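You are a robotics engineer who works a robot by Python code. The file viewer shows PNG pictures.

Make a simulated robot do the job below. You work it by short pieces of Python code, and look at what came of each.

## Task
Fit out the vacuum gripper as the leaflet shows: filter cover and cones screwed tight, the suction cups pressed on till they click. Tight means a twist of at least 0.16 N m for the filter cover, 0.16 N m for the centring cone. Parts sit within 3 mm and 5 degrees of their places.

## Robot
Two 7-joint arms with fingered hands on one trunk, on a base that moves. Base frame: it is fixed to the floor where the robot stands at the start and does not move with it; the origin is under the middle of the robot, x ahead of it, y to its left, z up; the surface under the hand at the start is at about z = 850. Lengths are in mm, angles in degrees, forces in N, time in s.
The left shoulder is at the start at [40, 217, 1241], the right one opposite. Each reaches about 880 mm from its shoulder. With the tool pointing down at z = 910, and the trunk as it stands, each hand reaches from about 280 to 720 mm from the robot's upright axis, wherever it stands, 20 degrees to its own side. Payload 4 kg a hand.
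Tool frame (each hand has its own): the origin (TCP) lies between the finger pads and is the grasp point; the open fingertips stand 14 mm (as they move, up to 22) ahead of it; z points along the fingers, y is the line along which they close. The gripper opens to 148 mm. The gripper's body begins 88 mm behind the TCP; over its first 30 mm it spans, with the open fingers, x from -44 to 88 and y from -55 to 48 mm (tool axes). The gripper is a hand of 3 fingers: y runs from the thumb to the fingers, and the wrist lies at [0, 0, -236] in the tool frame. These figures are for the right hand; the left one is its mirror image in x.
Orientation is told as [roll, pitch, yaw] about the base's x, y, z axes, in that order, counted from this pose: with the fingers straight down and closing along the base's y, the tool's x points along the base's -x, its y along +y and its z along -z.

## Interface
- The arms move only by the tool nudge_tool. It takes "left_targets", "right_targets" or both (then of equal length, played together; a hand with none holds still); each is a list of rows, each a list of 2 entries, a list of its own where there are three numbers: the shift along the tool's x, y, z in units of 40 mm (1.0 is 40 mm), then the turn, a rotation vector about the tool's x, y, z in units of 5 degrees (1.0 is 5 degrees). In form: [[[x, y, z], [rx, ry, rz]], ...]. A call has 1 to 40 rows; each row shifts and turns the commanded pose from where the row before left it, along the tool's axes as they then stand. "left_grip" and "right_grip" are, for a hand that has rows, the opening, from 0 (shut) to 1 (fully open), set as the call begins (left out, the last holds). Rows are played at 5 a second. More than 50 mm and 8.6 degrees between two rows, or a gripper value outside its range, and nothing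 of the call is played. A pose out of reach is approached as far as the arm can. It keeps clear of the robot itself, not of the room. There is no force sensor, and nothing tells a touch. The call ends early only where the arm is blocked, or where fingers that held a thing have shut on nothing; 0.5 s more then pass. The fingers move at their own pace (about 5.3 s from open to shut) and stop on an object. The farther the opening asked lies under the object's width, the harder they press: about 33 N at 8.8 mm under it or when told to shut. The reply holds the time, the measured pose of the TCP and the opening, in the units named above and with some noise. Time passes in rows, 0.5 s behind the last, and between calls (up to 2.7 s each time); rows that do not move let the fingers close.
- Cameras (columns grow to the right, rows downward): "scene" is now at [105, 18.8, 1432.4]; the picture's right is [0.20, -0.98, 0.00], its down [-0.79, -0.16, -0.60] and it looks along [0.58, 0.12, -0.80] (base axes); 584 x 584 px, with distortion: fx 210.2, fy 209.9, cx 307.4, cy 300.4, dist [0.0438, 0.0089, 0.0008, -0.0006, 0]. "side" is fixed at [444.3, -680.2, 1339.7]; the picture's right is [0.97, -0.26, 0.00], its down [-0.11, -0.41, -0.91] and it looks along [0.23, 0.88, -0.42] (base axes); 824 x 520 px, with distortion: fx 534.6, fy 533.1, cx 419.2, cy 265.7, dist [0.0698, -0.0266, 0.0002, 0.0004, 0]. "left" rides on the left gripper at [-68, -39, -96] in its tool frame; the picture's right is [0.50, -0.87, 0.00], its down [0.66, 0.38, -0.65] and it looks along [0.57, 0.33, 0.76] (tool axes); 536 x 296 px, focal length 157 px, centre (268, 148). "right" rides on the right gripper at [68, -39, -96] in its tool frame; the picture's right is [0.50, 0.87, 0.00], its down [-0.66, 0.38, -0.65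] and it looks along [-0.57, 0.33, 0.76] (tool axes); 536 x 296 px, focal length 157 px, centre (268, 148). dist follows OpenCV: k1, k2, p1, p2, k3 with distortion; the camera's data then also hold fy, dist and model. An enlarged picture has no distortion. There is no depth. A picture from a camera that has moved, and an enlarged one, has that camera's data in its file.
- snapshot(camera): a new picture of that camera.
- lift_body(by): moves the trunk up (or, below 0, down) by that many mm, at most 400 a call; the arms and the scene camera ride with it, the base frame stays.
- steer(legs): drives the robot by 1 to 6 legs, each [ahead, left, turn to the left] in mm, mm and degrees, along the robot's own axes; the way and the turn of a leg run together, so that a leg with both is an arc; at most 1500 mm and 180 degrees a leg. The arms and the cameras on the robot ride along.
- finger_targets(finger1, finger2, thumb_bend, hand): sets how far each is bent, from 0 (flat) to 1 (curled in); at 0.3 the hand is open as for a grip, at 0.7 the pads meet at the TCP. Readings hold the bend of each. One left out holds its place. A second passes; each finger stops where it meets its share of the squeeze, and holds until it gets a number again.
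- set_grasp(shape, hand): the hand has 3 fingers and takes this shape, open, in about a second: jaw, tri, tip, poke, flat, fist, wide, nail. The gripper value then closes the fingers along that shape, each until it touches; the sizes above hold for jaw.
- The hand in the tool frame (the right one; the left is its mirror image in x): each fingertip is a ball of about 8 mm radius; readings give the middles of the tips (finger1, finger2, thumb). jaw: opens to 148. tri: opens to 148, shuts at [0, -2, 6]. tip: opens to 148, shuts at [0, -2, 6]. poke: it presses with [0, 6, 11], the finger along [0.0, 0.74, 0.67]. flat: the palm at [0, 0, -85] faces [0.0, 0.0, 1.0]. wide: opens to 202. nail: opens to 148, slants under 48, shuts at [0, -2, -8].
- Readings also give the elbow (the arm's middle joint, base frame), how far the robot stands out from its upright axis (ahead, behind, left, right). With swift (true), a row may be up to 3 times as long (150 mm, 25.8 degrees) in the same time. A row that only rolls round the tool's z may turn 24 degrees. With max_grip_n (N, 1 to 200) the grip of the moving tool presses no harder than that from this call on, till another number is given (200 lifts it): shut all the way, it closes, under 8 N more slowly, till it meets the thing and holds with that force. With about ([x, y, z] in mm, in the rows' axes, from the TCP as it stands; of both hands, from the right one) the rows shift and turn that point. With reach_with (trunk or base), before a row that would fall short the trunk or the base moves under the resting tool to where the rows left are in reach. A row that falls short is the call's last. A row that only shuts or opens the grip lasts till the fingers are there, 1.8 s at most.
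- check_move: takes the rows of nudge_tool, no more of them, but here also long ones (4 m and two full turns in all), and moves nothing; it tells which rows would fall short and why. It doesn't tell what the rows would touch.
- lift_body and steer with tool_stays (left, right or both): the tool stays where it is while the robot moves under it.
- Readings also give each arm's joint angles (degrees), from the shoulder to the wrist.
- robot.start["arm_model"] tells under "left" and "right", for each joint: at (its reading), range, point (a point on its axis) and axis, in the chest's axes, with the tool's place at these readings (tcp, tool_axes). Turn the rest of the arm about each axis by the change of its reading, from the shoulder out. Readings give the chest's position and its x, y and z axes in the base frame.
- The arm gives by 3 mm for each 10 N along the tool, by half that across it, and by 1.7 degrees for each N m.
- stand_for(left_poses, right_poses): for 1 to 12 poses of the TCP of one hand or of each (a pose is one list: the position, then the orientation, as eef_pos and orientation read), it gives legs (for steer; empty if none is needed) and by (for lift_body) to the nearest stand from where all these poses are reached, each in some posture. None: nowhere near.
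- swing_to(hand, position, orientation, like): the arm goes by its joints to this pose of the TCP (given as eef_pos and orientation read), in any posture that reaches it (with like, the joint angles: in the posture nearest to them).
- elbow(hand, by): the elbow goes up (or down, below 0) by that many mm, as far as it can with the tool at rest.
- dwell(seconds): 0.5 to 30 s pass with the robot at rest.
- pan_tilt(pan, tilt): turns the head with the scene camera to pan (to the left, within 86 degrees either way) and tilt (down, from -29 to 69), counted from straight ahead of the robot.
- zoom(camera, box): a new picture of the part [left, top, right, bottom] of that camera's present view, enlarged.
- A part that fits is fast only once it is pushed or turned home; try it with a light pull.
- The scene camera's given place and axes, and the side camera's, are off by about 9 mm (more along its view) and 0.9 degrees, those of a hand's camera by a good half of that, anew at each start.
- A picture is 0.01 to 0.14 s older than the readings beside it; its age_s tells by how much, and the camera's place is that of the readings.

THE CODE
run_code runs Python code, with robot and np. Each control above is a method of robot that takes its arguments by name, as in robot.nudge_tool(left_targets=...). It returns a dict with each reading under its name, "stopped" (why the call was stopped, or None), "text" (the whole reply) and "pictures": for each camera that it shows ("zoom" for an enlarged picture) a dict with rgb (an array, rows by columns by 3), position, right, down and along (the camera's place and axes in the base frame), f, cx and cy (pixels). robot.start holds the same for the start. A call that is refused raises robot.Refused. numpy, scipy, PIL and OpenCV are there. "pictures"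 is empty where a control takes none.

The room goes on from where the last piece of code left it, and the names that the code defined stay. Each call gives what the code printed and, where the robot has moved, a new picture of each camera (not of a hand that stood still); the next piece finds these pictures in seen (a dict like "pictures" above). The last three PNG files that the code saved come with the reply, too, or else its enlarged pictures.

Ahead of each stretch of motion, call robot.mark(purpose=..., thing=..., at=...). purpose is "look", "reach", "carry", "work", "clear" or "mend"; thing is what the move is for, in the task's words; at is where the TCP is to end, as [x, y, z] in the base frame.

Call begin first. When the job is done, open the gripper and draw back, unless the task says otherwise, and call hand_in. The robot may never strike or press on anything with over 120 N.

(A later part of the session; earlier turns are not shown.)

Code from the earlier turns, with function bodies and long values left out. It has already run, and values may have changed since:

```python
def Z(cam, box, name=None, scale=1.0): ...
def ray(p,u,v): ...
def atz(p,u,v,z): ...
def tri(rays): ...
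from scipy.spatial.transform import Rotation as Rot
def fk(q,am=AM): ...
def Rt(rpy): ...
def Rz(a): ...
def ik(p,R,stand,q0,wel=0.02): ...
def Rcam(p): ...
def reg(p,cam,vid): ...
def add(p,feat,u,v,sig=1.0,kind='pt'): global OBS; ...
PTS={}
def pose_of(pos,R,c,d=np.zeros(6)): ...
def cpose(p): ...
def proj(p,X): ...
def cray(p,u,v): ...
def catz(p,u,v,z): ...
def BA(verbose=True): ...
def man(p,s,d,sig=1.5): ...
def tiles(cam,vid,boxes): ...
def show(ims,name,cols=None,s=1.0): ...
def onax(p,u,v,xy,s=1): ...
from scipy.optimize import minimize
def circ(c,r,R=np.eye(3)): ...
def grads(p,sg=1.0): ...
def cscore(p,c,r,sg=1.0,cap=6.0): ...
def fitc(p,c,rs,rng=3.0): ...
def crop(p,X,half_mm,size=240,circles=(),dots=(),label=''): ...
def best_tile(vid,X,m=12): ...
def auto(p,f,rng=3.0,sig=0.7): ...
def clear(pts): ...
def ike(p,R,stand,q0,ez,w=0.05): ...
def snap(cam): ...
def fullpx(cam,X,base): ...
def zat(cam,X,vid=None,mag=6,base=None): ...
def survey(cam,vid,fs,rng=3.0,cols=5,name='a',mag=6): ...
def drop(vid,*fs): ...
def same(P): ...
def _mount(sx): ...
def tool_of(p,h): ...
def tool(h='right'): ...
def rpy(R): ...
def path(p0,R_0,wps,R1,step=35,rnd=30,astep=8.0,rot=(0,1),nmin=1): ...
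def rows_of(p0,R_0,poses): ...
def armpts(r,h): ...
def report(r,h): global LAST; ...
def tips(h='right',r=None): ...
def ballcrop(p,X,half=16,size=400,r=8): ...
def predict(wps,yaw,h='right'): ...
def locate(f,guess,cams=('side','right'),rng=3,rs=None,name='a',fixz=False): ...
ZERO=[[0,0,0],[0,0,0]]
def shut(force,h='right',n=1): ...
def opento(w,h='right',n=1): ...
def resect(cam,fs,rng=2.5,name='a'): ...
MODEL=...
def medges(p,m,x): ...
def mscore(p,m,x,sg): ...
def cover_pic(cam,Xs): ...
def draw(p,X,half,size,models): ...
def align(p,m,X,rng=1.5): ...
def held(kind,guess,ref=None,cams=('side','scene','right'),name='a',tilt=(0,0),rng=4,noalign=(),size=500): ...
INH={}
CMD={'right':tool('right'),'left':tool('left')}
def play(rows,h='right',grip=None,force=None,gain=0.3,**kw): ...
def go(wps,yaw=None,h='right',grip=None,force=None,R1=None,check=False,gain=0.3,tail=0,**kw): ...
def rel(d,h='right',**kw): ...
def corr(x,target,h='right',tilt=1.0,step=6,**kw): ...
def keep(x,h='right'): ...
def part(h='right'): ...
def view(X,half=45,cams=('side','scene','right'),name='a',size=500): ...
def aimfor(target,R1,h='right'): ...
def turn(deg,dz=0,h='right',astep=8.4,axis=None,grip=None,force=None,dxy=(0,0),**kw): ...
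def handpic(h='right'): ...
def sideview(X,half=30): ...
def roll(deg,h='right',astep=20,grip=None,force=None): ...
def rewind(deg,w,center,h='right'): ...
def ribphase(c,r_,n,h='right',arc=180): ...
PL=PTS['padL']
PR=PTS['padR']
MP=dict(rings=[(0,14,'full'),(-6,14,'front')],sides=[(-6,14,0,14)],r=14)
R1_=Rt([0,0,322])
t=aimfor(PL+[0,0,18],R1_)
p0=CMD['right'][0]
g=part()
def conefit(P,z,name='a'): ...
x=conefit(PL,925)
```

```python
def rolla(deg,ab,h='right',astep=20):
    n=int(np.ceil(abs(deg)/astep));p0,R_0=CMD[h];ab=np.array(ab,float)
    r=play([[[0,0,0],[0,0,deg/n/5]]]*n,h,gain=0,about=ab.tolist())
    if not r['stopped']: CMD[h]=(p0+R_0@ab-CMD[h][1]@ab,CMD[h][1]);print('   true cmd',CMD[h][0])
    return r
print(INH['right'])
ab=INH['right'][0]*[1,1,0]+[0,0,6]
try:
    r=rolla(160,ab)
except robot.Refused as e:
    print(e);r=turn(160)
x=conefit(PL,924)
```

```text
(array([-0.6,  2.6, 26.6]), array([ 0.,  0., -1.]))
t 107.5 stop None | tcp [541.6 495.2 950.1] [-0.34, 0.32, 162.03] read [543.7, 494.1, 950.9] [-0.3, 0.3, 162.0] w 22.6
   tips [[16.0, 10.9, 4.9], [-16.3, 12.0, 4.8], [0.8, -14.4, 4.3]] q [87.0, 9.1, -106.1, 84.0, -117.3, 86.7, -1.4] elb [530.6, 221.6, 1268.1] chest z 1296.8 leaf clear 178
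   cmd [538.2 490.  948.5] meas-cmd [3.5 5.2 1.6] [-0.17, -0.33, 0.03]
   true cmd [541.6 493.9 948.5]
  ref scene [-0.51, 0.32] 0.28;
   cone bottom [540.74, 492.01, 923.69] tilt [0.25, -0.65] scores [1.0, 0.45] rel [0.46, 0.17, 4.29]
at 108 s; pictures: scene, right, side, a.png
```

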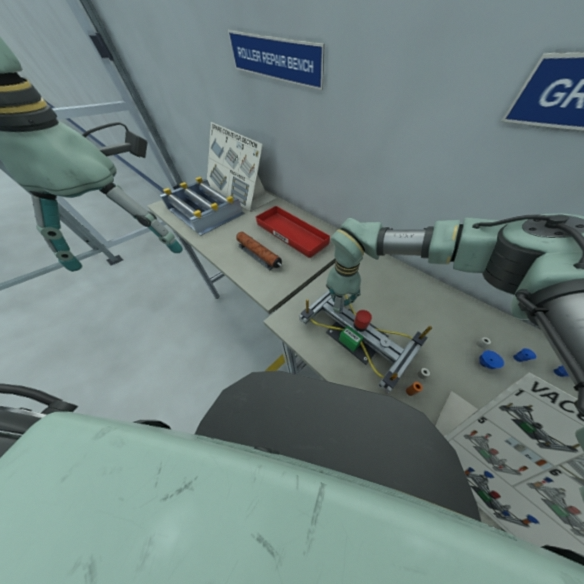

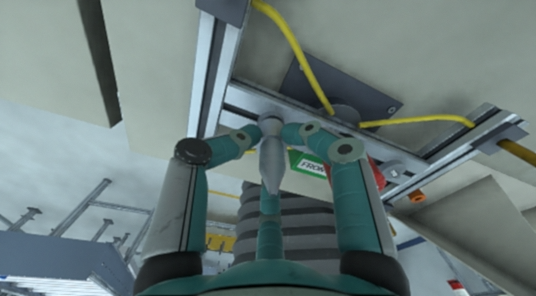

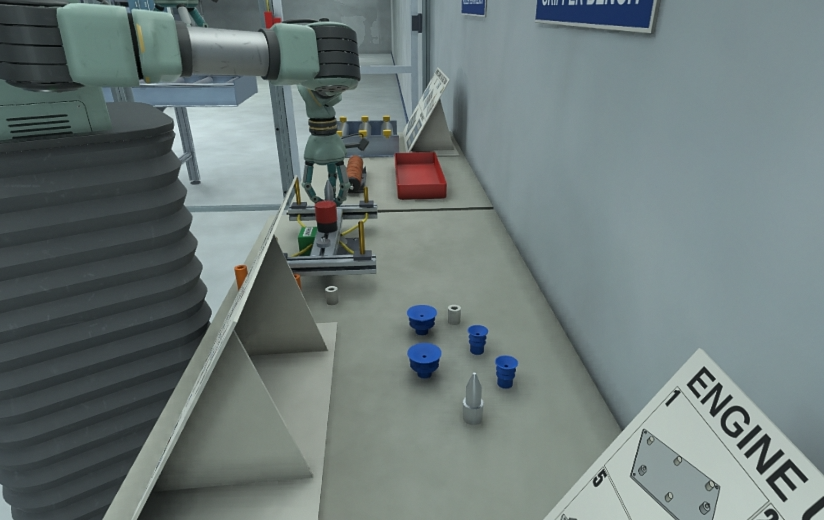

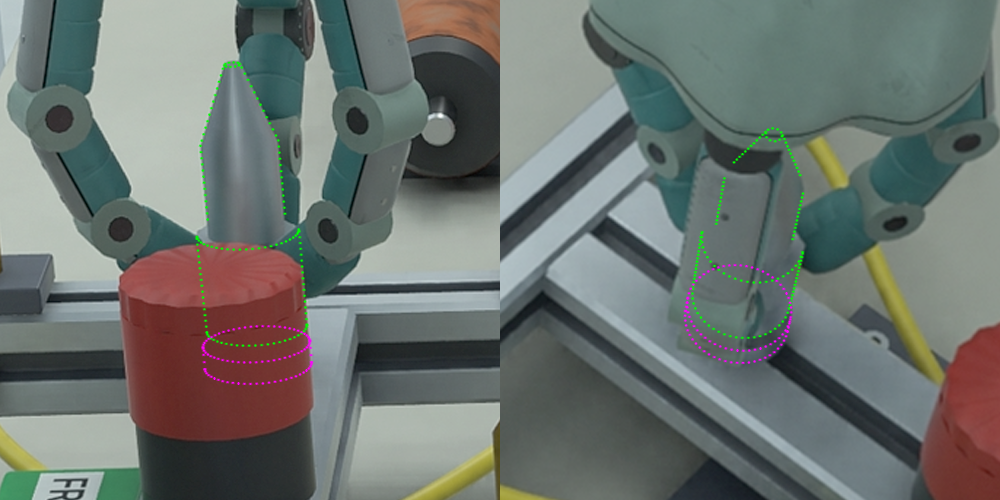

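```python
def zfit(kind,P,z,rng=2.5):
    m=MODEL[kind];p=zat('side',[P[0],P[1],z+m['h']/2]);f=lambda v,sg=1.0:-mscore(p,m,np.array([P[0]+v[0],P[1],v[1],0,v[2]]),sg)
    z=min((f([0,zz,0],2.0),zz) for zz in np.arange(z-rng,z+rng,0.25))[1];v=np.array([0,z,0.])
    s=minimize(f,v,method='Nelder-Mead',options=dict(initial_simplex=np.r_[[v],v+np.eye(3)*.4],xatol=.01,fatol=1e-4));return s.x[1]
def lag(h='right'): return Rot.from_matrix(tool(h)[1]@CMD[h][1].T).as_rotvec(degrees=True)[2]
def rewinda(deg,w,P,z,ab,h='right'):
    p0,R_0=CMD[h];ab=np.array(ab,float);R1=Rz(6)@Rt([0,0,rpy(R_0)[2]]);n=int(np.ceil((deg-6)/23.5));c1=np.array([P[0],P[1],z-ab[2]])
    rows=[ZERO]+rows_of(p0+R_0@ab,R_0,[(c1,R1)])+[[[0,0,0],[0,0,-(deg-6)/n/5]]]*n
    r=play(rows,h,grip=w,gain=0,about=ab.tolist())
    if not r['stopped']:
        R=CMD[h][1];p=c1-R@ab;pm,Rm=tool(h);print('   free err',pm-p);CMD[h]=(p+0.3*(pm-p),Rot.from_rotvec(0.3*Rot.from_matrix(Rm@R.T).as_rotvec()).as_matrix()@R)
    return r
z=zfit('cone',PL,923.7);print('Z',z)
r=rolla(165,ab,astep=21);z=zfit('cone',PL,z);print('Z',z,'lag',lag())
r=rewinda(328,38,PL,z+25.5,ab)
r=shut(22);z=zfit('cone',PL,z);print('Z',z,'lag',lag())
r=rolla(328,ab,astep=22);z=zfit('cone',PL,z);print('Z',z,'lag',lag())
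view(PL+[0,0,25])
```

```text
Z 923.8132744271281
t 109.7 stop None | tcp [539.9 489.1 947.3] [0.45, -0.19, -3.28] read [538.5, 488.4, 950.4] [0.5, -0.2, -3.2] w 22.9
   tips [[14.8, 11.1, 4.8], [-17.2, 11.9, 4.6], [0.8, -14.4, 4.3]] q [72.3, 11.2, -83.2, 85.7, -144.1, 111.1, 150.3] elb [522.9, 204.3, 1188.8] chest z 1295.0 leaf clear 110
   cmd [541.6 493.9 948.5] meas-cmd [-1.7 -4.8 -1.2] [0.05, -0.13, -0.28]
   true cmd [539.5 489.1 948.5]
Z 923.0937054622768 lag -0.28048684692392506
t 114.2 stop None | tcp [537.  490.9 948.4] [0.05, -0.12, -34.84] read [538.3, 489.9, 950.0] [0.0, -0.1, -34.9] w 40.0
   tips [[23.0, 13.6, 4.7], [-23.9, 12.6, 5.8], [-0.3, -27.4, 3.9]] q [94.9, 6.1, -119.1, 85.0, -102.5, 73.0, -159.7] elb [533.4, 237.8, 1313.0] chest z 1296.5 leaf clear 215
   cmd [539.5 489.3 948.6] meas-cmd [-2.5  1.6 -0.2] [-0.03, -0.13, 0.16]
   free err [-1.3  0.8 -0.2]
t 115.8 stop None | tcp [537.8 490.9 947.2] [-0.02, -0.15, -35.08] read [539.3, 490.0, 950.4] [0.0, -0.1, -35.1] w 23.7
   tips [[16.4, 8.3, 5.4], [-18.0, 10.0, 5.4], [-0.1, -16.4, 5.0]] q [94.9, 6.1, -119.1, 85.0, -102.5, 73.1, -159.5] elb [533.4, 237.8, 1313.0] chest z 1296.5 leaf clear 215
   cmd [537.9 490.3 948.5] meas-cmd [-0.1  0.5 -1.4] [-0.09, -0.07, -0.12]
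Z 923.1189301856147 lag -0.1240736362921843
t 119.4 stop None | tcp [538.5 489.1 947.7] [-0.19, -0.21, -2.93] read [539.4, 488.9, 949.0] [-0.1, -0.1, -2.9] w 23.5
   tips [[15.4, 9.7, 4.9], [-19.0, 8.0, 5.5], [-0.1, -16.4, 5.0]] q [72.0, 10.7, -83.3, 85.0, -144.6, 111.6, 149.5] elb [520.3, 205.2, 1189.0] chest z 1297.0 leaf clear 112
   cmd [537.9 490.3 948.5] meas-cmd [ 0.6 -1.3 -0.8] [-0.19, -0.16, 0.03]
   true cmd [539.1 489.6 948.5]
Z 922.3135375859954 lag 0.025235171553081134
at 119 s; pictures: scene, right, side, a.png
```

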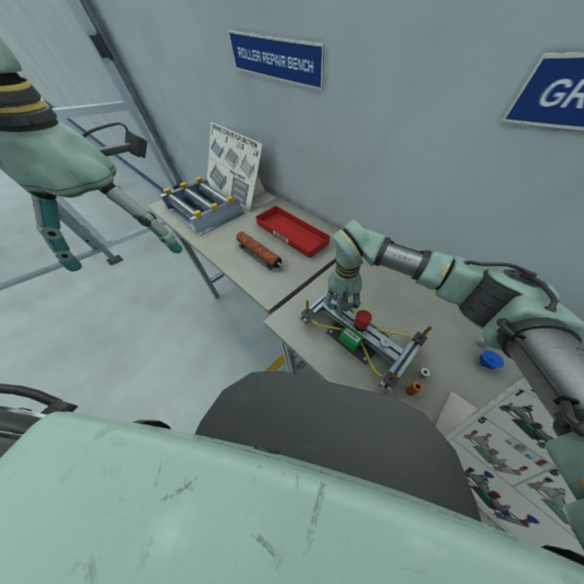

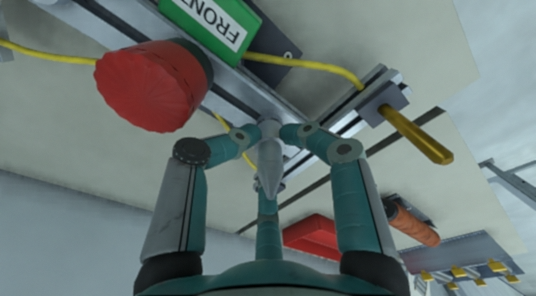

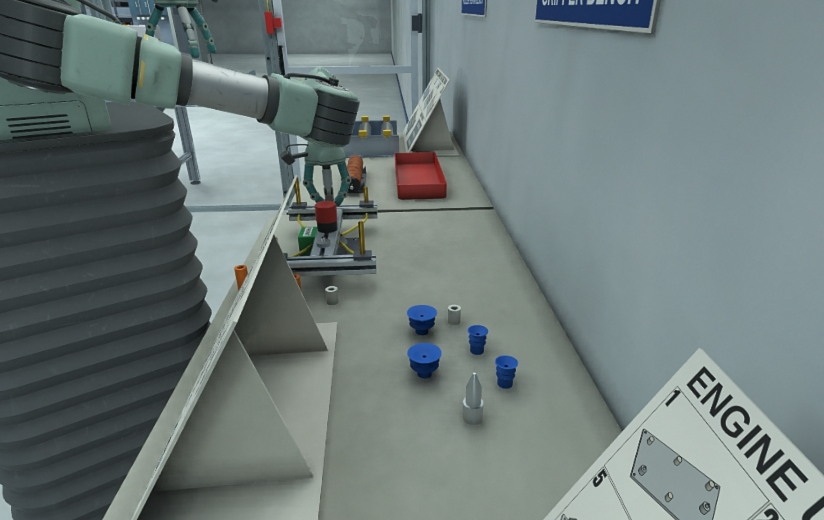

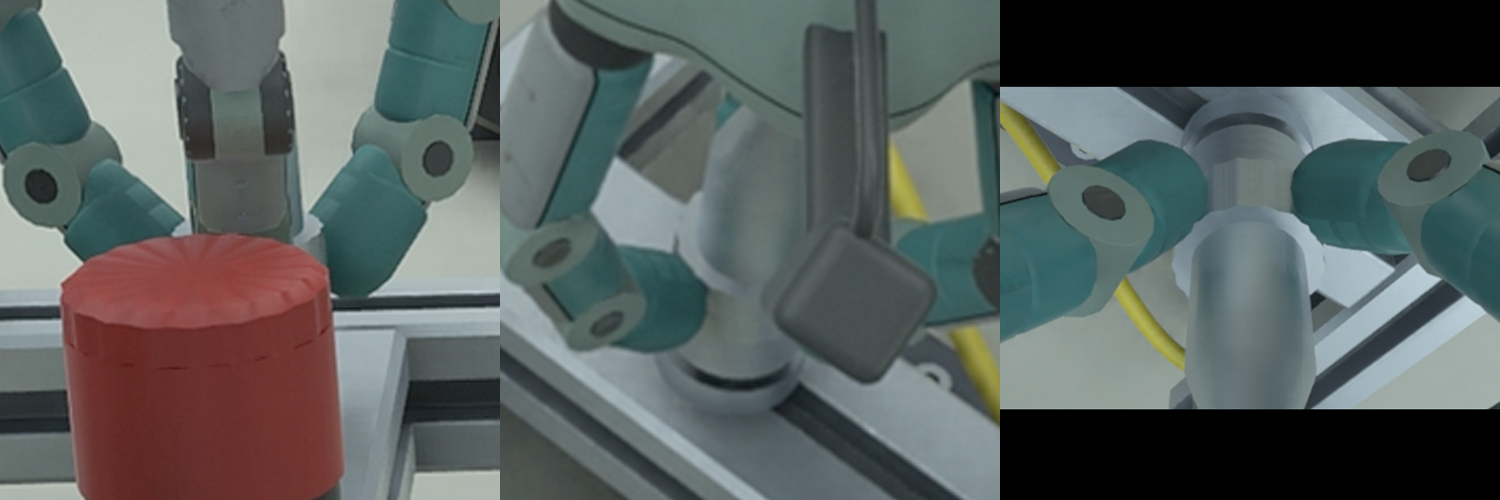

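```python
ab=np.array([-0.3,1.8,6])
r=rewinda(328,38,PL,922+25.3,ab)
r=shut(22);z=zfit('cone',PL,922);print('Z',z,'lag',lag())
if z-919.4>1.6:
    r=rolla(328,ab,astep=22);print('lag',lag())
view(PL+[0,0,15],35)
```

```text
t 124.0 stop None | tcp [539.1 490.9 946.4] [0.04, -0.29, -34.97] read [539.9, 489.9, 948.1] [0.0, -0.2, -34.9] w 38.5
   tips [[22.9, 13.2, 5.8], [-22.9, 13.2, 6.7], [0.0, -27.4, 5.8]] q [95.1, 6.0, -119.5, 84.7, -102.0, 72.8, -159.9] elb [529.4, 238.6, 1315.1] chest z 1295.2 leaf clear 214
   cmd [539.9 490.1 947.3] meas-cmd [-0.8  0.8 -0.9] [-0.13, -0.26, -0.02]
   free err [ 0.1  0.3 -0.9]
t 125.3 stop None | tcp [538.8 492.  945.2] [0.0, -0.35, -35.04] read [539.9, 490.2, 948.4] [-0.2, -0.3, -35.1] w 22.7
   tips [[15.8, 7.8, 5.3], [-17.4, 10.0, 5.1], [0.0, -17.1, 4.4]] q [95.0, 5.9, -119.5, 84.8, -102.1, 72.8, -159.6] elb [526.2, 240.0, 1312.2] chest z 1295.1 leaf clear 214
   cmd [539.  490.6 947. ] meas-cmd [-0.2  1.3 -1.8] [-0.16, -0.21, -0.08]
Z 921.8066850841656 lag -0.07826996563344704
t 128.9 stop None | tcp [539.7 490.5 944.7] [-0.2, 0.17, -3.08] read [539.4, 490.2, 946.3] [-0.3, 0.2, -3.1] w 22.5
   tips [[16.2, 8.1, 5.6], [-17.4, 10.0, 5.1], [0.0, -17.1, 4.4]] q [72.8, 10.6, -84.7, 84.2, -142.6, 109.9, 150.4] elb [521.3, 209.9, 1193.7] chest z 1297.0 leaf clear 115
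   cmd [539.  490.6 947. ] meas-cmd [ 0.7 -0.2 -2.4] [-0.15, 0.26, -0.12]
   true cmd [539.9 490.2 947. ]
lag -0.11968047863581509
at 129 s; pictures: scene, side, a.png
```

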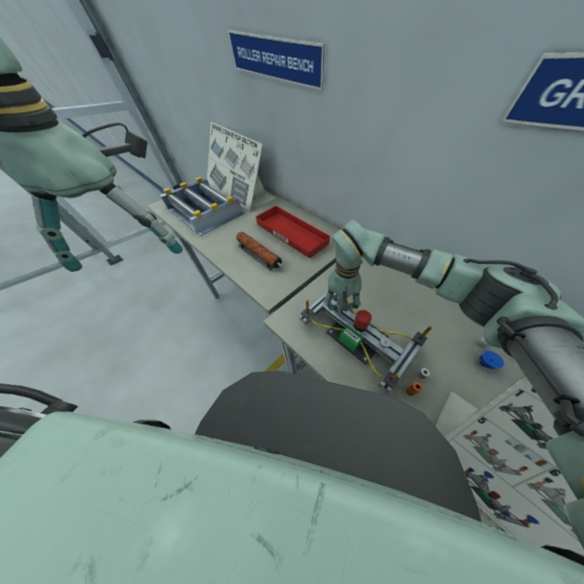

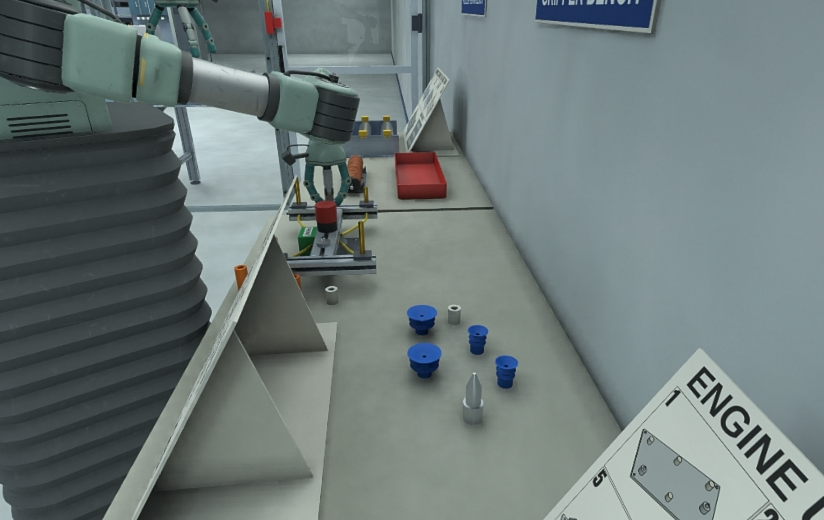

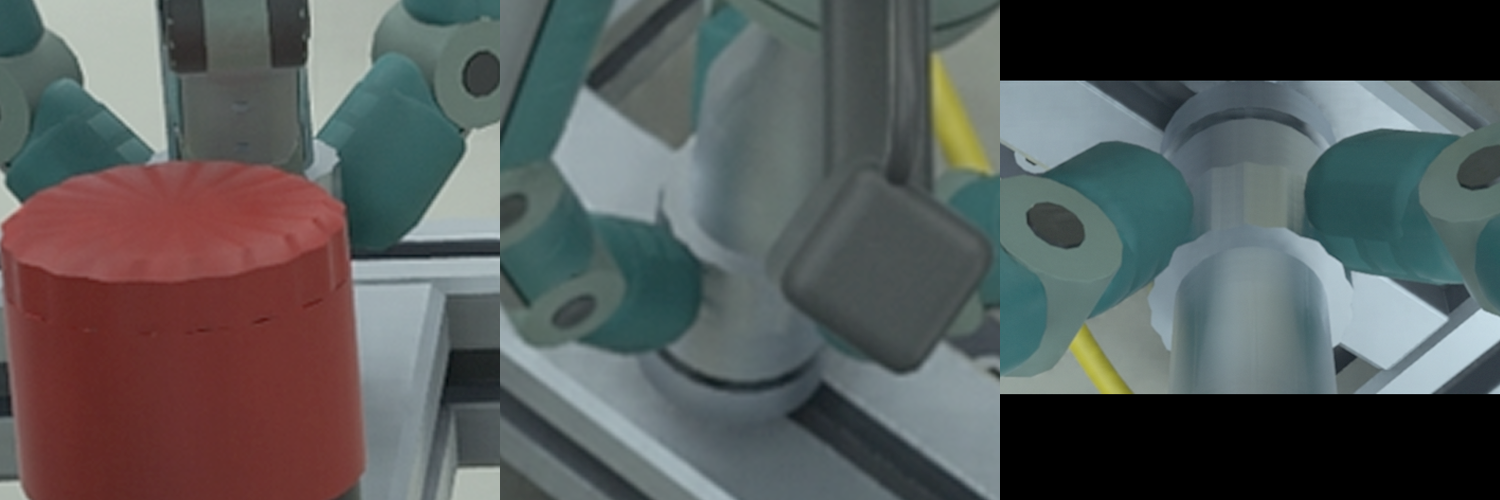

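```python
r=rewinda(328,38,PL,920.5+25.3,ab)
r=shut(22);z=zfit('cone',PL,920.5);print('Z',z,'lag',lag())
print(ribphase([PL[0],PL[1],z+26.5],13.1,[14,16,18,20],arc=120))
def twist(r,h='right'):
    t=np.array(r[h+'_fingertips'])[:,:2];t-=t.mean(0);return np.mean((np.degrees(np.arctan2(t[:,1],t[:,0]))-[30,150,270]+180)%360-180)
hs=[handpic()];tot=0;ph0=ribphase([PL[0],PL[1],z+26.5],13.1,18,arc=120)[0]
for d in (135,65,45,45,35):
    r=rolla(d,ab,astep=17);tot+=d;hs.append(handpic());ph=ribphase([PL[0],PL[1],z+26.5-tot/240],13.1,18,arc=120)[0]
    print('TOT',tot,'PH',ph,'lag',lag(),'twist',twist(r),'Z',zfit('cone',PL,920,1.5))
    if lag()>0.45 or r['stopped'] or abs((ph[3]-ph0[3]+10)%20-10)>4: break
show(hs,'b',cols=3)
```

```text
t 133.4 stop None | tcp [540.3 489.7 945.5] [-0.07, -0.13, -34.88] read [541.4, 489.5, 947.1] [-0.1, -0.1, -34.9] w 38.6
   tips [[24.0, 13.0, 5.3], [-23.0, 12.7, 6.4], [-0.2, -27.1, 5.8]] q [95.2, 5.9, -120.1, 84.7, -101.4, 71.9, -159.7] elb [528.2, 239.1, 1318.2] chest z 1297.7 leaf clear 217
   cmd [539.9 490.1 945.8] meas-cmd [ 0.4 -0.4 -0.3] [-0.13, -0.06, 0.08]
   free err [ 1.3 -0.9 -0.3]
t 134.9 stop None | tcp [538.  490.4 945.9] [-0.06, -0.15, -35.05] read [541.5, 489.6, 946.6] [-0.1, -0.1, -35.2] w 22.5
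   tips [[17.2, 9.1, 4.2], [-16.9, 8.9, 4.8], [0.4, -16.6, 4.6]] q [95.1, 5.9, -120.1, 84.6, -101.4, 72.0, -159.6] elb [529.2, 239.7, 1315.5] chest z 1297.7 leaf clear 216
   cmd [539.4 490.3 945.7] meas-cmd [-1.4  0.1  0.2] [-0.09, -0.07, -0.11]
Z 920.643971070288 lag -0.11152033564320525
[(14, np.float64(0.031), np.float64(19.8), np.float64(3.4)), (16, np.float64(0.023), np.float64(22.0), np.float64(12.1)), (18, np.float64(0.099), np.float64(9.0), np.float64(4.0)), (20, np.float64(0.023), np.float64(16.0), np.float64(15.1))]
t 137.0 stop None | tcp [539.  493.4 944.8] [-0.15, -0.16, -169.97] read [540.8, 493.8, 946.5] [-0.2, -0.1, -170.0] w 23.5
   tips [[17.2, 10.0, 5.3], [-16.9, 8.9, 4.8], [0.4, -16.6, 4.6]] q [88.7, 8.4, -109.5, 83.8, -113.1, 83.0, -28.3] elb [533.9, 226.3, 1277.7] chest z 1296.3 leaf clear 186
   cmd [539.4 490.3 945.7] meas-cmd [-0.4  3.1 -0.9] [0.16, 0.21, -0.03]
   true cmd [540.6 493.4 945.7]
TOT 135 PH (18, np.float64(0.088), np.float64(13.7), np.float64(3.7)) lag -0.034181874995303556 twist 1.2369986608454913 Z 920.2118870945089
t 138.7 stop None | tcp [542.  493.8 944.5] [0.34, -0.12, 125.07] read [542.8, 491.1, 946.3] [0.4, -0.1, 125.1] w 23.4
   tips [[17.2, 10.0, 5.3], [-16.9, 8.9, 4.8], [0.4, -16.6, 4.6]] q [84.7, 9.6, -103.2, 83.3, -120.0, 89.8, 33.3] elb [533.2, 218.7, 1257.0] chest z 1296.3 leaf clear 167
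   cmd [540.6 493.4 945.7] meas-cmd [ 1.3  0.4 -1.2] [-0.06, 0.37, 0.01]
   true cmd [542.3 492.4 945.7]
TOT 200 PH (18, np.float64(0.107), np.float64(8.8), np.float64(3.7)) lag 0.005425157640532441 twist 1.2369986608454913 Z 919.9232184487832
t 139.9 stop None | tcp [542.6 491.3 945.9] [0.06, 0.12, 80.05] read [543.1, 489.8, 946.2] [-0.1, 0.1, 80.0] w 22.6
   tips [[16.5, 9.4, 4.5], [-16.9, 8.9, 4.8], [0.4, -16.6, 4.6]] q [81.4, 10.5, -97.9, 83.9, -126.4, 95.4, 75.9] elb [530.0, 212.3, 1239.3] chest z 1295.9 leaf clear 151
   cmd [542.3 492.4 945.7] meas-cmd [ 0.3 -1.1  0.2] [-0.07, 0.09, -0.01]
   true cmd [542.4 491.  945.7]
TOT 245 PH (18, np.float64(0.093), np.float64(2.5), np.float64(2.5)) lag -0.012334577523924861 twist 1.0831937611609135 Z 920.0007656145157
t 141.1 stop None | tcp [541.7 489.  943.8] [0.19, 0.13, 35.02] read [542.9, 487.9, 945.5] [0.1, 0.2, 35.1] w 22.6
   tips [[16.5, 9.4, 4.5], [-16.6, 9.4, 6.3], [0.4, -16.6, 4.6]] q [77.5, 11.1, -91.8, 84.3, -133.5, 101.8, 117.3] elb [528.1, 209.9, 1217.8] chest z 1295.9 leaf clear 133
   cmd [542.4 491.  945.7] meas-cmd [-0.6 -2.  -1.9] [0.12, 0.23, -0.04]
   true cmd [541.5 489.9 945.7]
TOT 290 PH (18, np.float64(0.102), np.float64(19.0), np.float64(4.0)) lag -0.04489047872381461 twist 0.4728023482299572 Z 919.6576662880063
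t 142.3 stop None | tcp [540.1 489.5 944.2] [0.07, 0.31, -0.16] read [542.2, 488.8, 946.5] [0.0, 0.3, -0.2] w 22.4
   tips [[16.5, 9.4, 4.5], [-16.6, 9.4, 6.3], [0.4, -16.6, 4.6]] q [73.4, 11.0, -85.6, 84.5, -141.1, 108.6, 148.3] elb [526.1, 205.7, 1195.7] chest z 1296.8 leaf clear 117
   cmd [541.5 489.9 945.7] meas-cmd [-1.4 -0.4 -1.5] [0.11, 0.33, -0.22]
   true cmd [540.4 489.8 945.7]
TOT 325 PH (18, np.float64(0.111), np.float64(4.2), np.float64(4.3)) lag -0.22379913772901808 twist 0.4728023482299572 Z 919.2971851575503
at 142 s; pictures: scene, side, b.png
```

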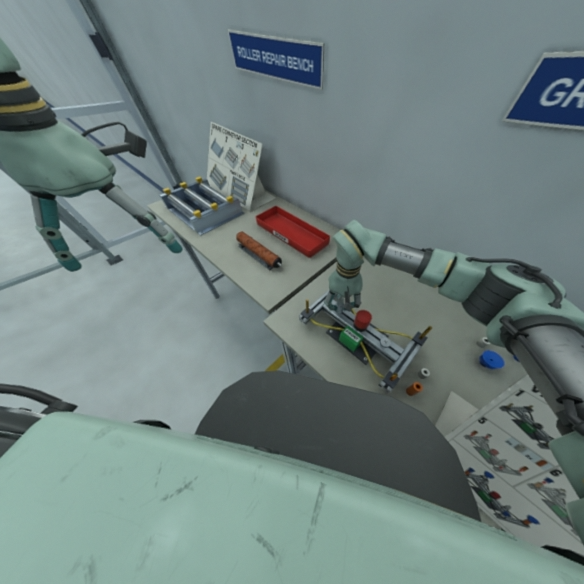

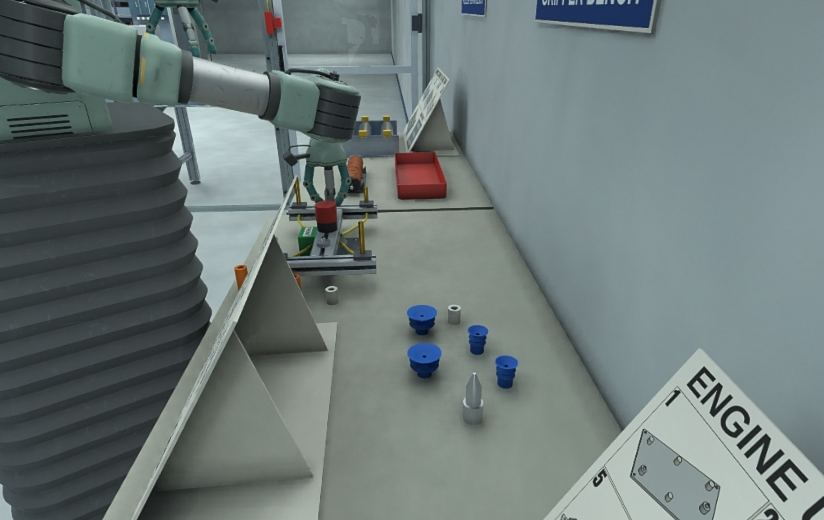

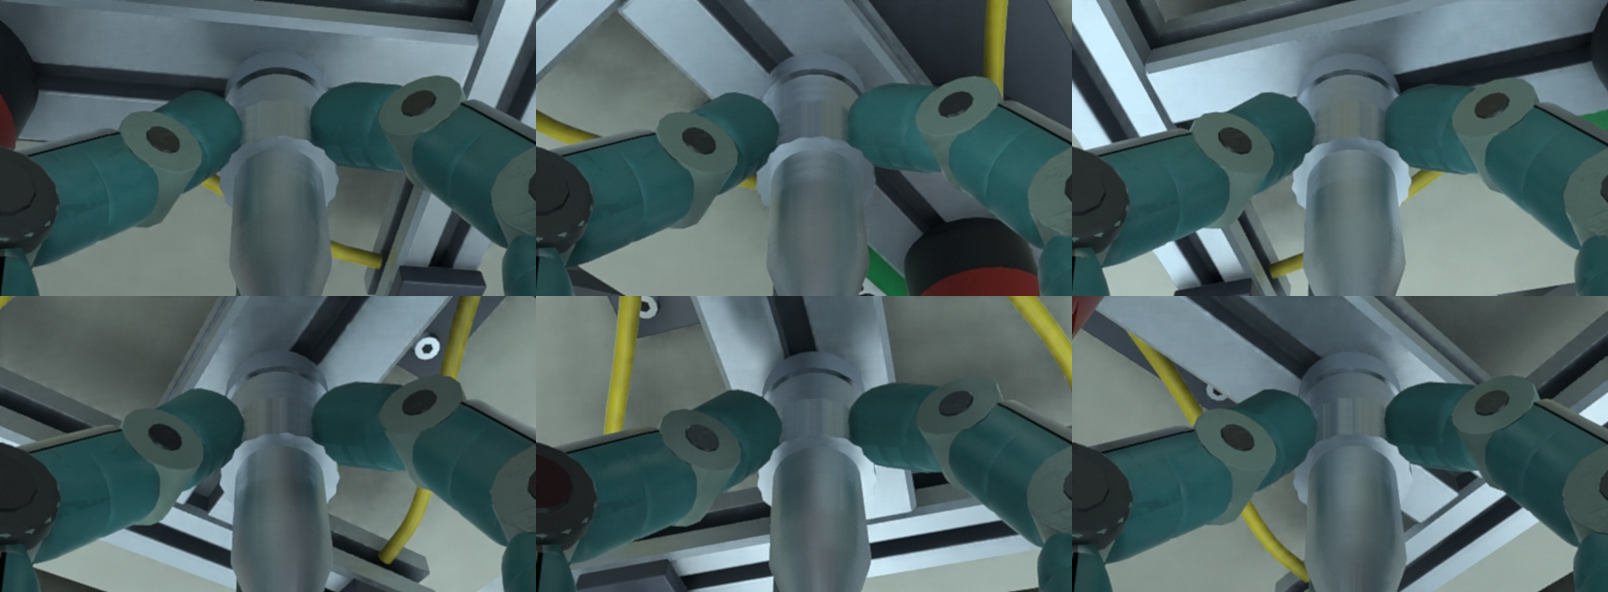

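```python
r=rewinda(328,38,PL,919.5+25.3,ab)
r=shut(22);z=zfit('cone',PL,919.5);print('Z',z,'lag',lag())
def tighten(P,z,steps):
    hs=[handpic()];tot=0;ph0=ribphase([P[0],P[1],z+26.5],13.1,18,arc=120)[0];print(ph0)
    for d in steps:
        r=rolla(d,ab,astep=17);tot+=d;hs.append(handpic());ph=ribphase([P[0],P[1],z+26.5-tot/290],13.1,18,arc=120)[0]
        print('TOT',tot,'PH',[float(a) for a in ph],'lag %.2f'%lag(),'twist %.1f'%twist(r),'Z %.2f'%zfit('cone',P,z-tot/290,1.0))
        if lag()>0.5 or r['stopped'] or abs((ph[3]-ph0[3]+10)%20-10)>4: break
    show(hs[:1]+hs[-2:],'b',cols=3)
tighten(PL,z,(110,30,30,30,30,30))
```

```text
t 147.6 stop None | tcp [539.  490.1 944.4] [-0.16, -0.06, -32.03] read [539.3, 489.0, 946.4] [-0.3, 0.0, -32.0] w 37.7
   tips [[22.1, 12.9, 5.6], [-22.6, 13.8, 6.0], [-0.2, -26.6, 5.5]] q [95.4, 5.6, -120.8, 84.4, -100.5, 71.3, -162.7] elb [528.1, 241.3, 1316.6] chest z 1296.8 leaf clear 217
   cmd [540.  490.  944.8] meas-cmd [-1.   0.1 -0.4] [-0.17, 0.03, -0.09]
   free err [-0.1 -0.4 -0.4]
t 149.1 stop None | tcp [538.6 490.7 943.8] [-0.08, -0.03, -32.0] read [539.4, 489.9, 945.3] [-0.1, 0.1, -32.0] w 23.6
   tips [[16.3, 8.9, 6.0], [-16.6, 10.0, 5.1], [-0.4, -17.2, 4.8]] q [95.3, 5.6, -120.8, 84.5, -100.6, 71.2, -162.6] elb [528.3, 241.4, 1312.3] chest z 1296.8 leaf clear 217
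   cmd [539.  490.4 944.7] meas-cmd [-0.4  0.3 -0.9] [-0.03, 0.0, -0.04]
Z 919.6447719306802 lag -0.03964269372968261
(18, np.float64(0.096), np.float64(4.2), np.float64(16.2))
t 151.1 stop None | tcp [538.9 491.9 944. ] [0.16, -0.28, -142.02] read [540.1, 492.0, 944.5] [0.0, -0.2, -142.1] w 23.3
   tips [[16.2, 7.7, 5.8], [-16.4, 11.1, 4.9], [-0.4, -17.2, 4.8]] q [90.2, 7.5, -112.5, 83.7, -110.1, 80.2, -55.1] elb [532.0, 231.3, 1287.7] chest z 1296.4 leaf clear 193
   cmd [539.  490.4 944.7] meas-cmd [-0.1  1.5 -0.6] [-0.25, 0.11, -0.05]
   true cmd [539.4 493.3 944.7]
TOT 110 PH [18.0, 0.1, 19.4, 1.5] lag -0.05 twist -3.4 Z 919.25
at 151 s; pictures: scene, right, side, b.png
```

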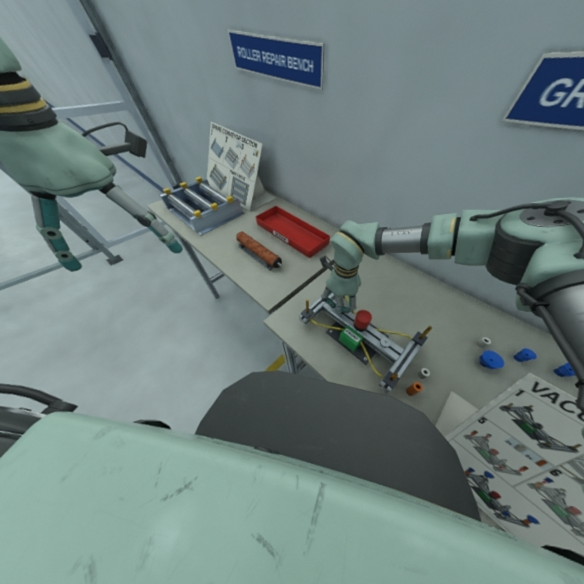

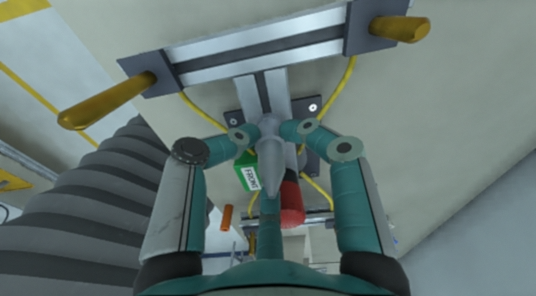

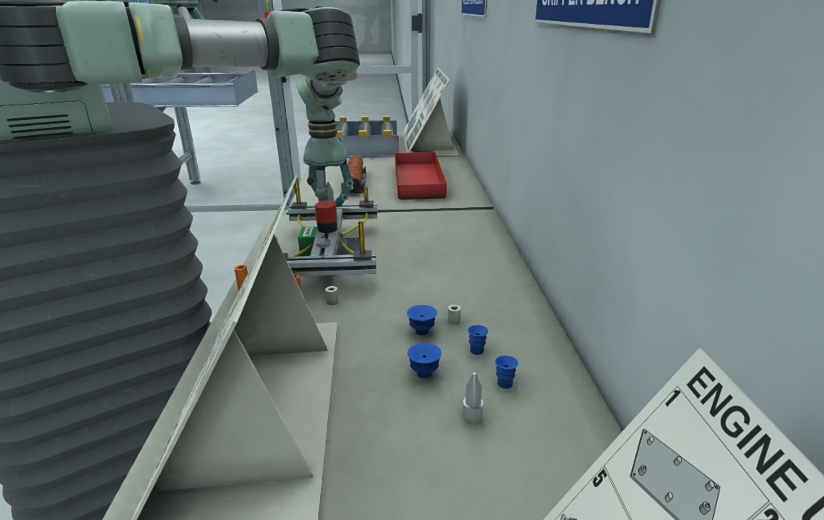

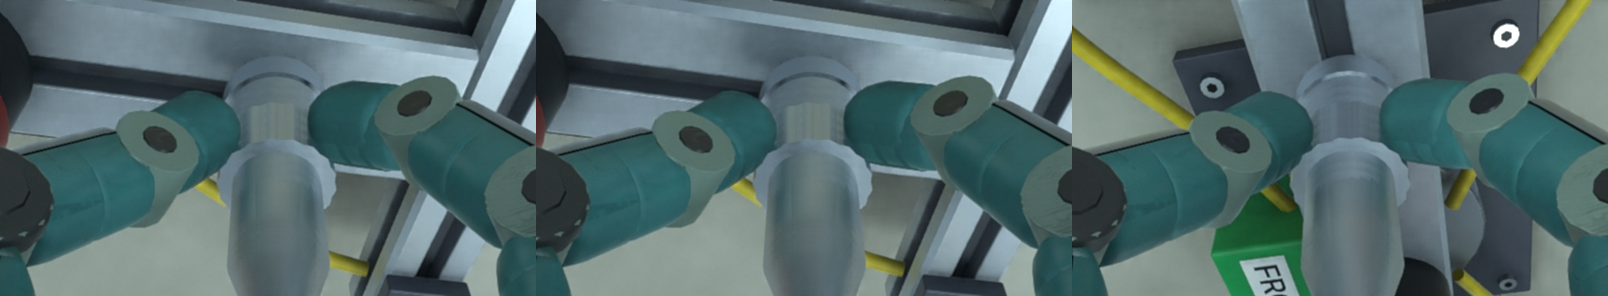

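```python
def snug(P,z,d):
    r=rolla(d,ab,astep=8);ph=ribphase([P[0],P[1],z+26.5],13.1,18,arc=120)[0]
    print('PH',[float(a) for a in ph],'lag %.2f'%lag(),'twist %.1f'%twist(r));return r
hs=[handpic()];r=snug(PL,919.2,27);hs.append(handpic());show(hs,'b')
```

```text
t 152.9 stop None | tcp [538.5 493.  945.1] [-0.09, -0.18, -168.53] read [539.9, 491.9, 944.5] [-0.1, -0.2, -168.5] w 22.7
   tips [[17.9, 5.8, 6.4], [-15.3, 10.8, 4.7], [-0.4, -15.7, 4.9]] q [88.8, 8.2, -110.2, 83.7, -112.5, 82.3, -29.6] elb [533.4, 224.8, 1282.7] chest z 1296.5 leaf clear 187
   cmd [539.4 493.3 944.7] meas-cmd [-0.9 -0.4  0.4] [0.1, 0.18, 0.43]
   true cmd [540.2 493.6 944.7]
PH [18.0, 0.074, 1.6, 10.1] lag 0.43 twist -6.5
at 153 s; pictures: scene, right, side, b.png
```

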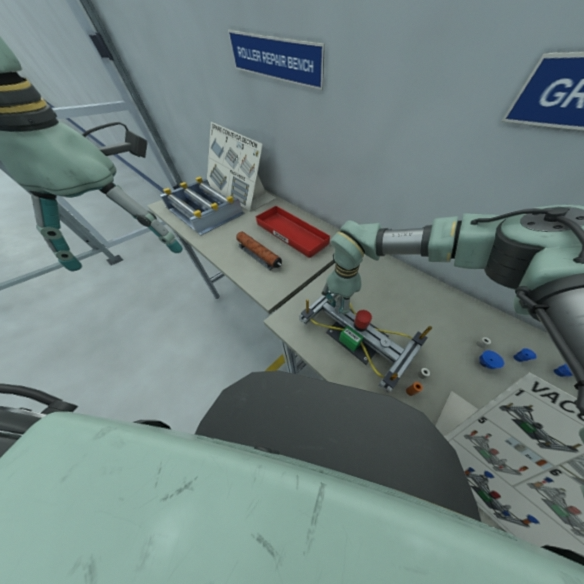

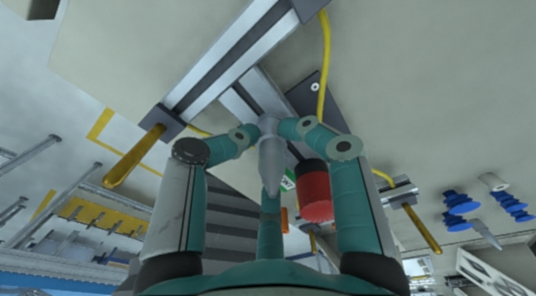

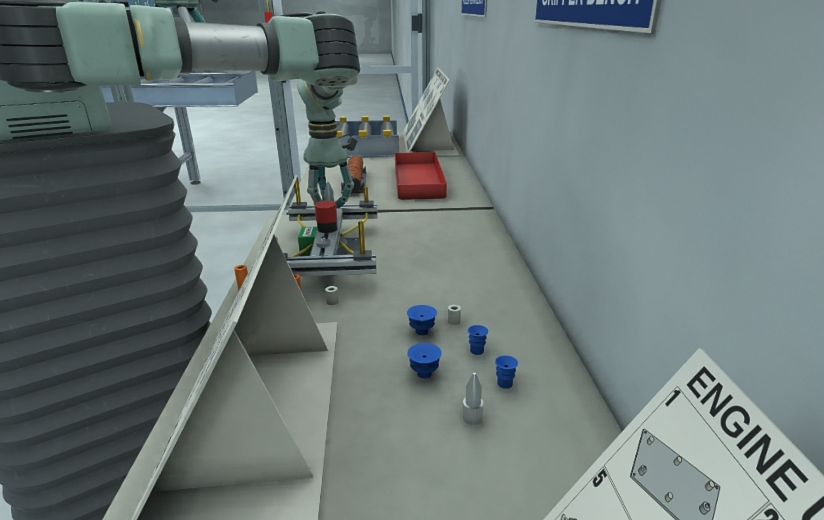

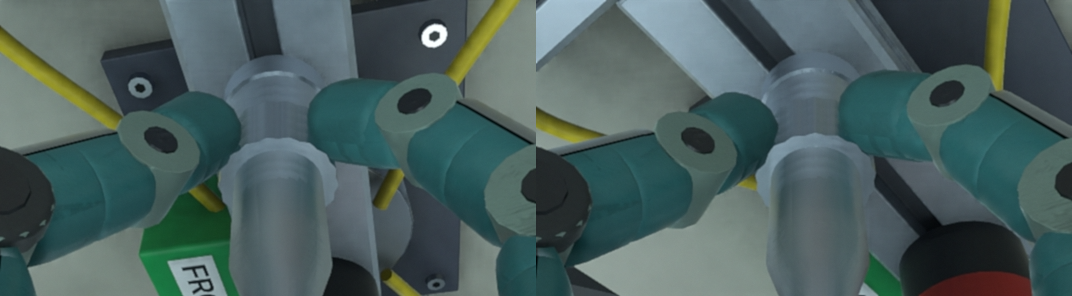

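```python
hs=[handpic()];r=snug(PL,919.2,14);hs.append(handpic());show(hs,'b')
```

```text
t 153.9 stop None | tcp [540.8 493.5 943. ] [-0.01, 0.19, 177.6] read [540.1, 493.1, 944.5] [0.0, 0.2, 177.6] w 22.8
   tips [[17.9, 5.8, 6.4], [-14.5, 12.1, 5.1], [0.3, -16.3, 4.2]] q [88.1, 8.4, -109.1, 83.8, -114.2, 83.5, -15.8] elb [531.1, 226.0, 1276.6] chest z 1296.5 leaf clear 184
   cmd [540.2 493.6 944.7] meas-cmd [ 0.7 -0.1 -1.7] [0.05, -0.2, 0.57]
   true cmd [540.6 493.5 944.7]
PH [18.0, 0.051, 13.6, 16.0] lag 0.57 twist -7.3
at 154 s; pictures: scene, right, side, b.png
```

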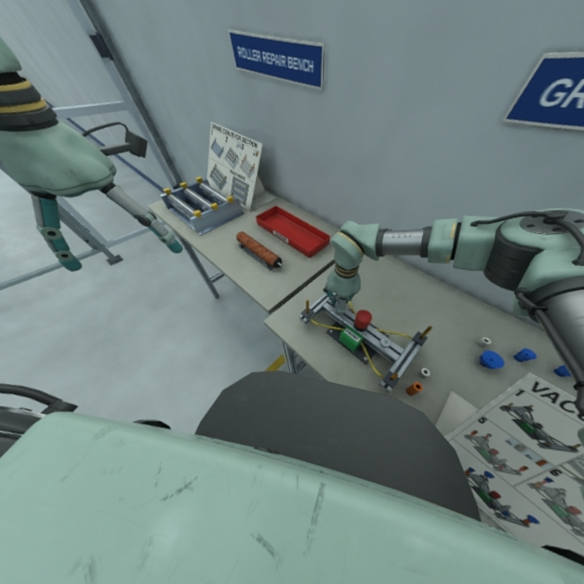

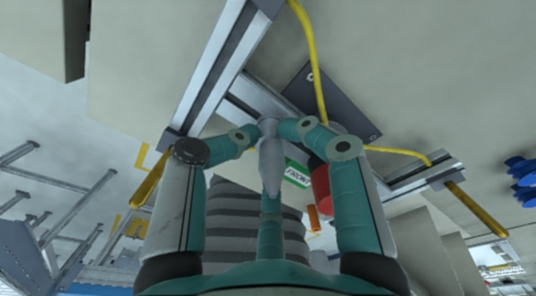

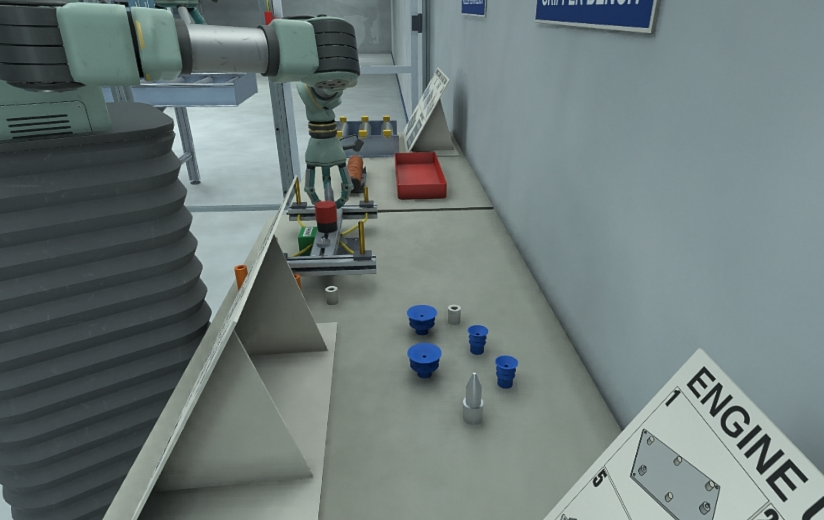

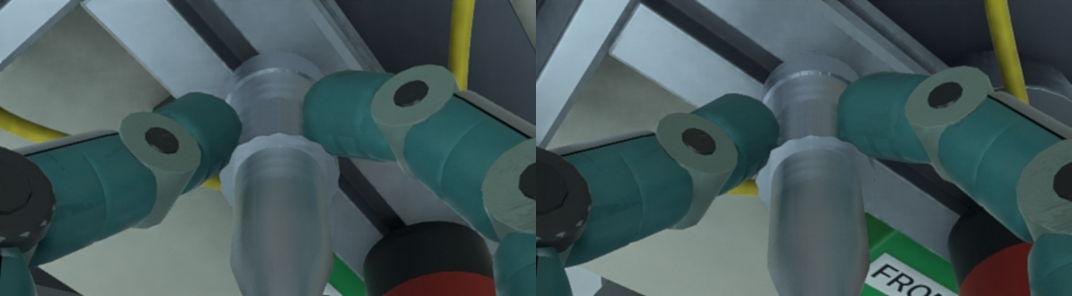

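```python
robot.mark(purpose="clear",thing="centring cone",at=[PL[0],PL[1],1045])
r=opento(40)
c=PTS['c2'];print(c)
ps=robot.start['pictures']
print('other leaflet corner',tri([ray(ps['side'],695.5,348.5),ray(ps['scene'],519.5,215.5)]))
w=[[PL[0],PL[1],1050],[640,200,1050],[c[0],c[1],1000],[c[0],c[1],945]]
predict(w,178);predict(w+[[c[0],c[1],876]],178);go(w+[[c[0],c[1],876]],178,step=40,check=True)
```

```text
t 155.6 stop None | tcp [540.  493.3 943.6] [0.05, 0.11, 177.0] read [541.2, 492.2, 945.5] [-0.1, 0.2, 177.0] w 39.3
   tips [[23.5, 13.8, 6.6], [-24.1, 14.1, 6.4], [0.3, -28.3, 6.2]] q [88.1, 8.5, -109.0, 84.0, -114.3, 83.6, -15.2] elb [530.7, 226.3, 1273.6] chest z 1296.5 leaf clear 184
   cmd [540.6 493.5 944.7] meas-cmd [-0.6 -0.2 -1.1] [-0.0, -0.12, -0.03]
[ 651.5 -163.5  921.2]
other leaflet corner (array([ 716. , -422. , 1124.4]), [2.1, 2.1])
q [  98.    78.  -125.8   69.5  -99.2   76.2 -101.2] err 0.0 elbow [ 396.2 -170.6 1294. ] min clear 163 [163.3 165.1 172.3 184.3 200.2 219.1 240.3]
q [  83.9   72.7 -124.3   62.3  -87.6   63.4 -101.3] err 0.0 elbow [ 419.2 -150.7 1266.4] min clear 135 [136.4 140.  150.  165.2 184.4 206.5 230.6]
25 every row is in reach
right fingertips at the last pose, as now bent (base frame): [[674.0, -179.0, 870.0], [626.0, -177.0, 870.0], [652.0, -136.0, 870.0]]
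at 156 s; pictures: scene, right, side
```

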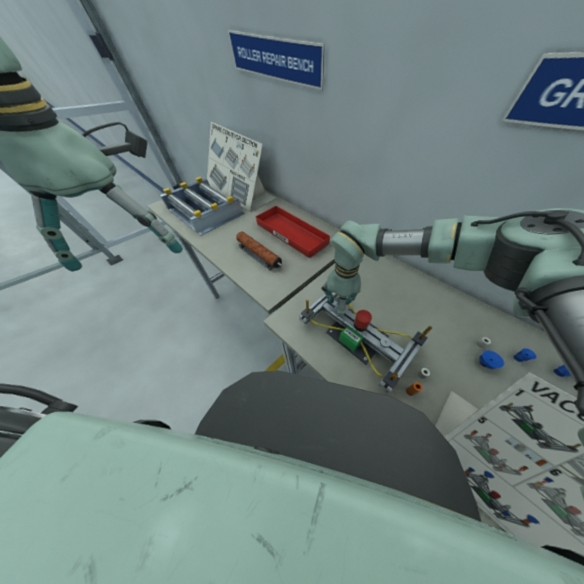

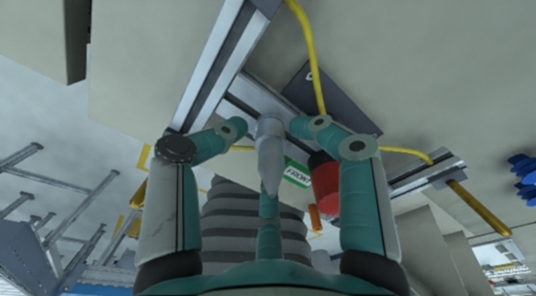

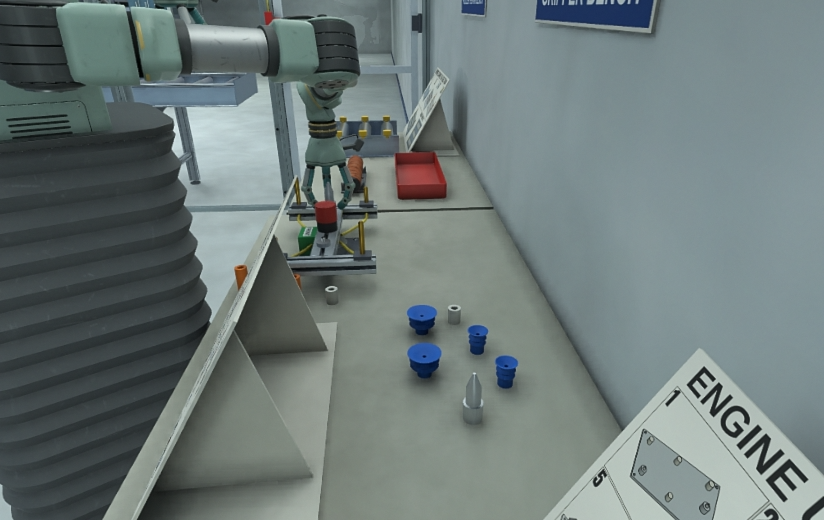

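```python
robot.mark(purpose="reach",thing="centring cone",at=[c[0],c[1],876])
w=[[PL[0],PL[1]+0.5,1065],[640,200,1060],[c[0],c[1],1010],[c[0],c[1],945]]
r=go(w,185,step=42,rnd=35,tail=15,rot=(0.2,0.9))
x=held('cone',c-[0,0,72],None,rng=2,cams=('side','right'));predict([[c[0],c[1],876]],185)
```

```text
t 161.8 stop None | tcp [ 652.  -162.3  944.1] [-0.22, -0.03, -175.16] read [651.6, -163.8, 945.7] [-0.2, 0.0, -175.2] w 39.3
   tips [[23.5, 13.8, 6.6], [-24.1, 14.1, 6.4], [0.3, -28.3, 6.2]] q [96.5, 79.3, -122.4, 70.8, -101.3, 77.7, -107.8] elb [393.3, -178.0, 1291.2] chest z 1297.6 leaf clear 160
   cmd [ 651.5 -163.5  945. ] meas-cmd [ 0.5  1.2 -0.9] [0.22, 0.04, -0.16]
   cone bottom [651.08, -164.25, 848.55] tilt [-1.23, 0.6] scores [1.05, 0.42] 
q [  82.5   73.2 -121.6   63.5  -90.1   64.1 -107. ] err 0.0 elbow [ 417.8 -156.9 1264.7] min clear 133 [135.  139.  149.3 164.9 184.3 206.4 230.6]
at 162 s; pictures: scene, right, side, a.png
```

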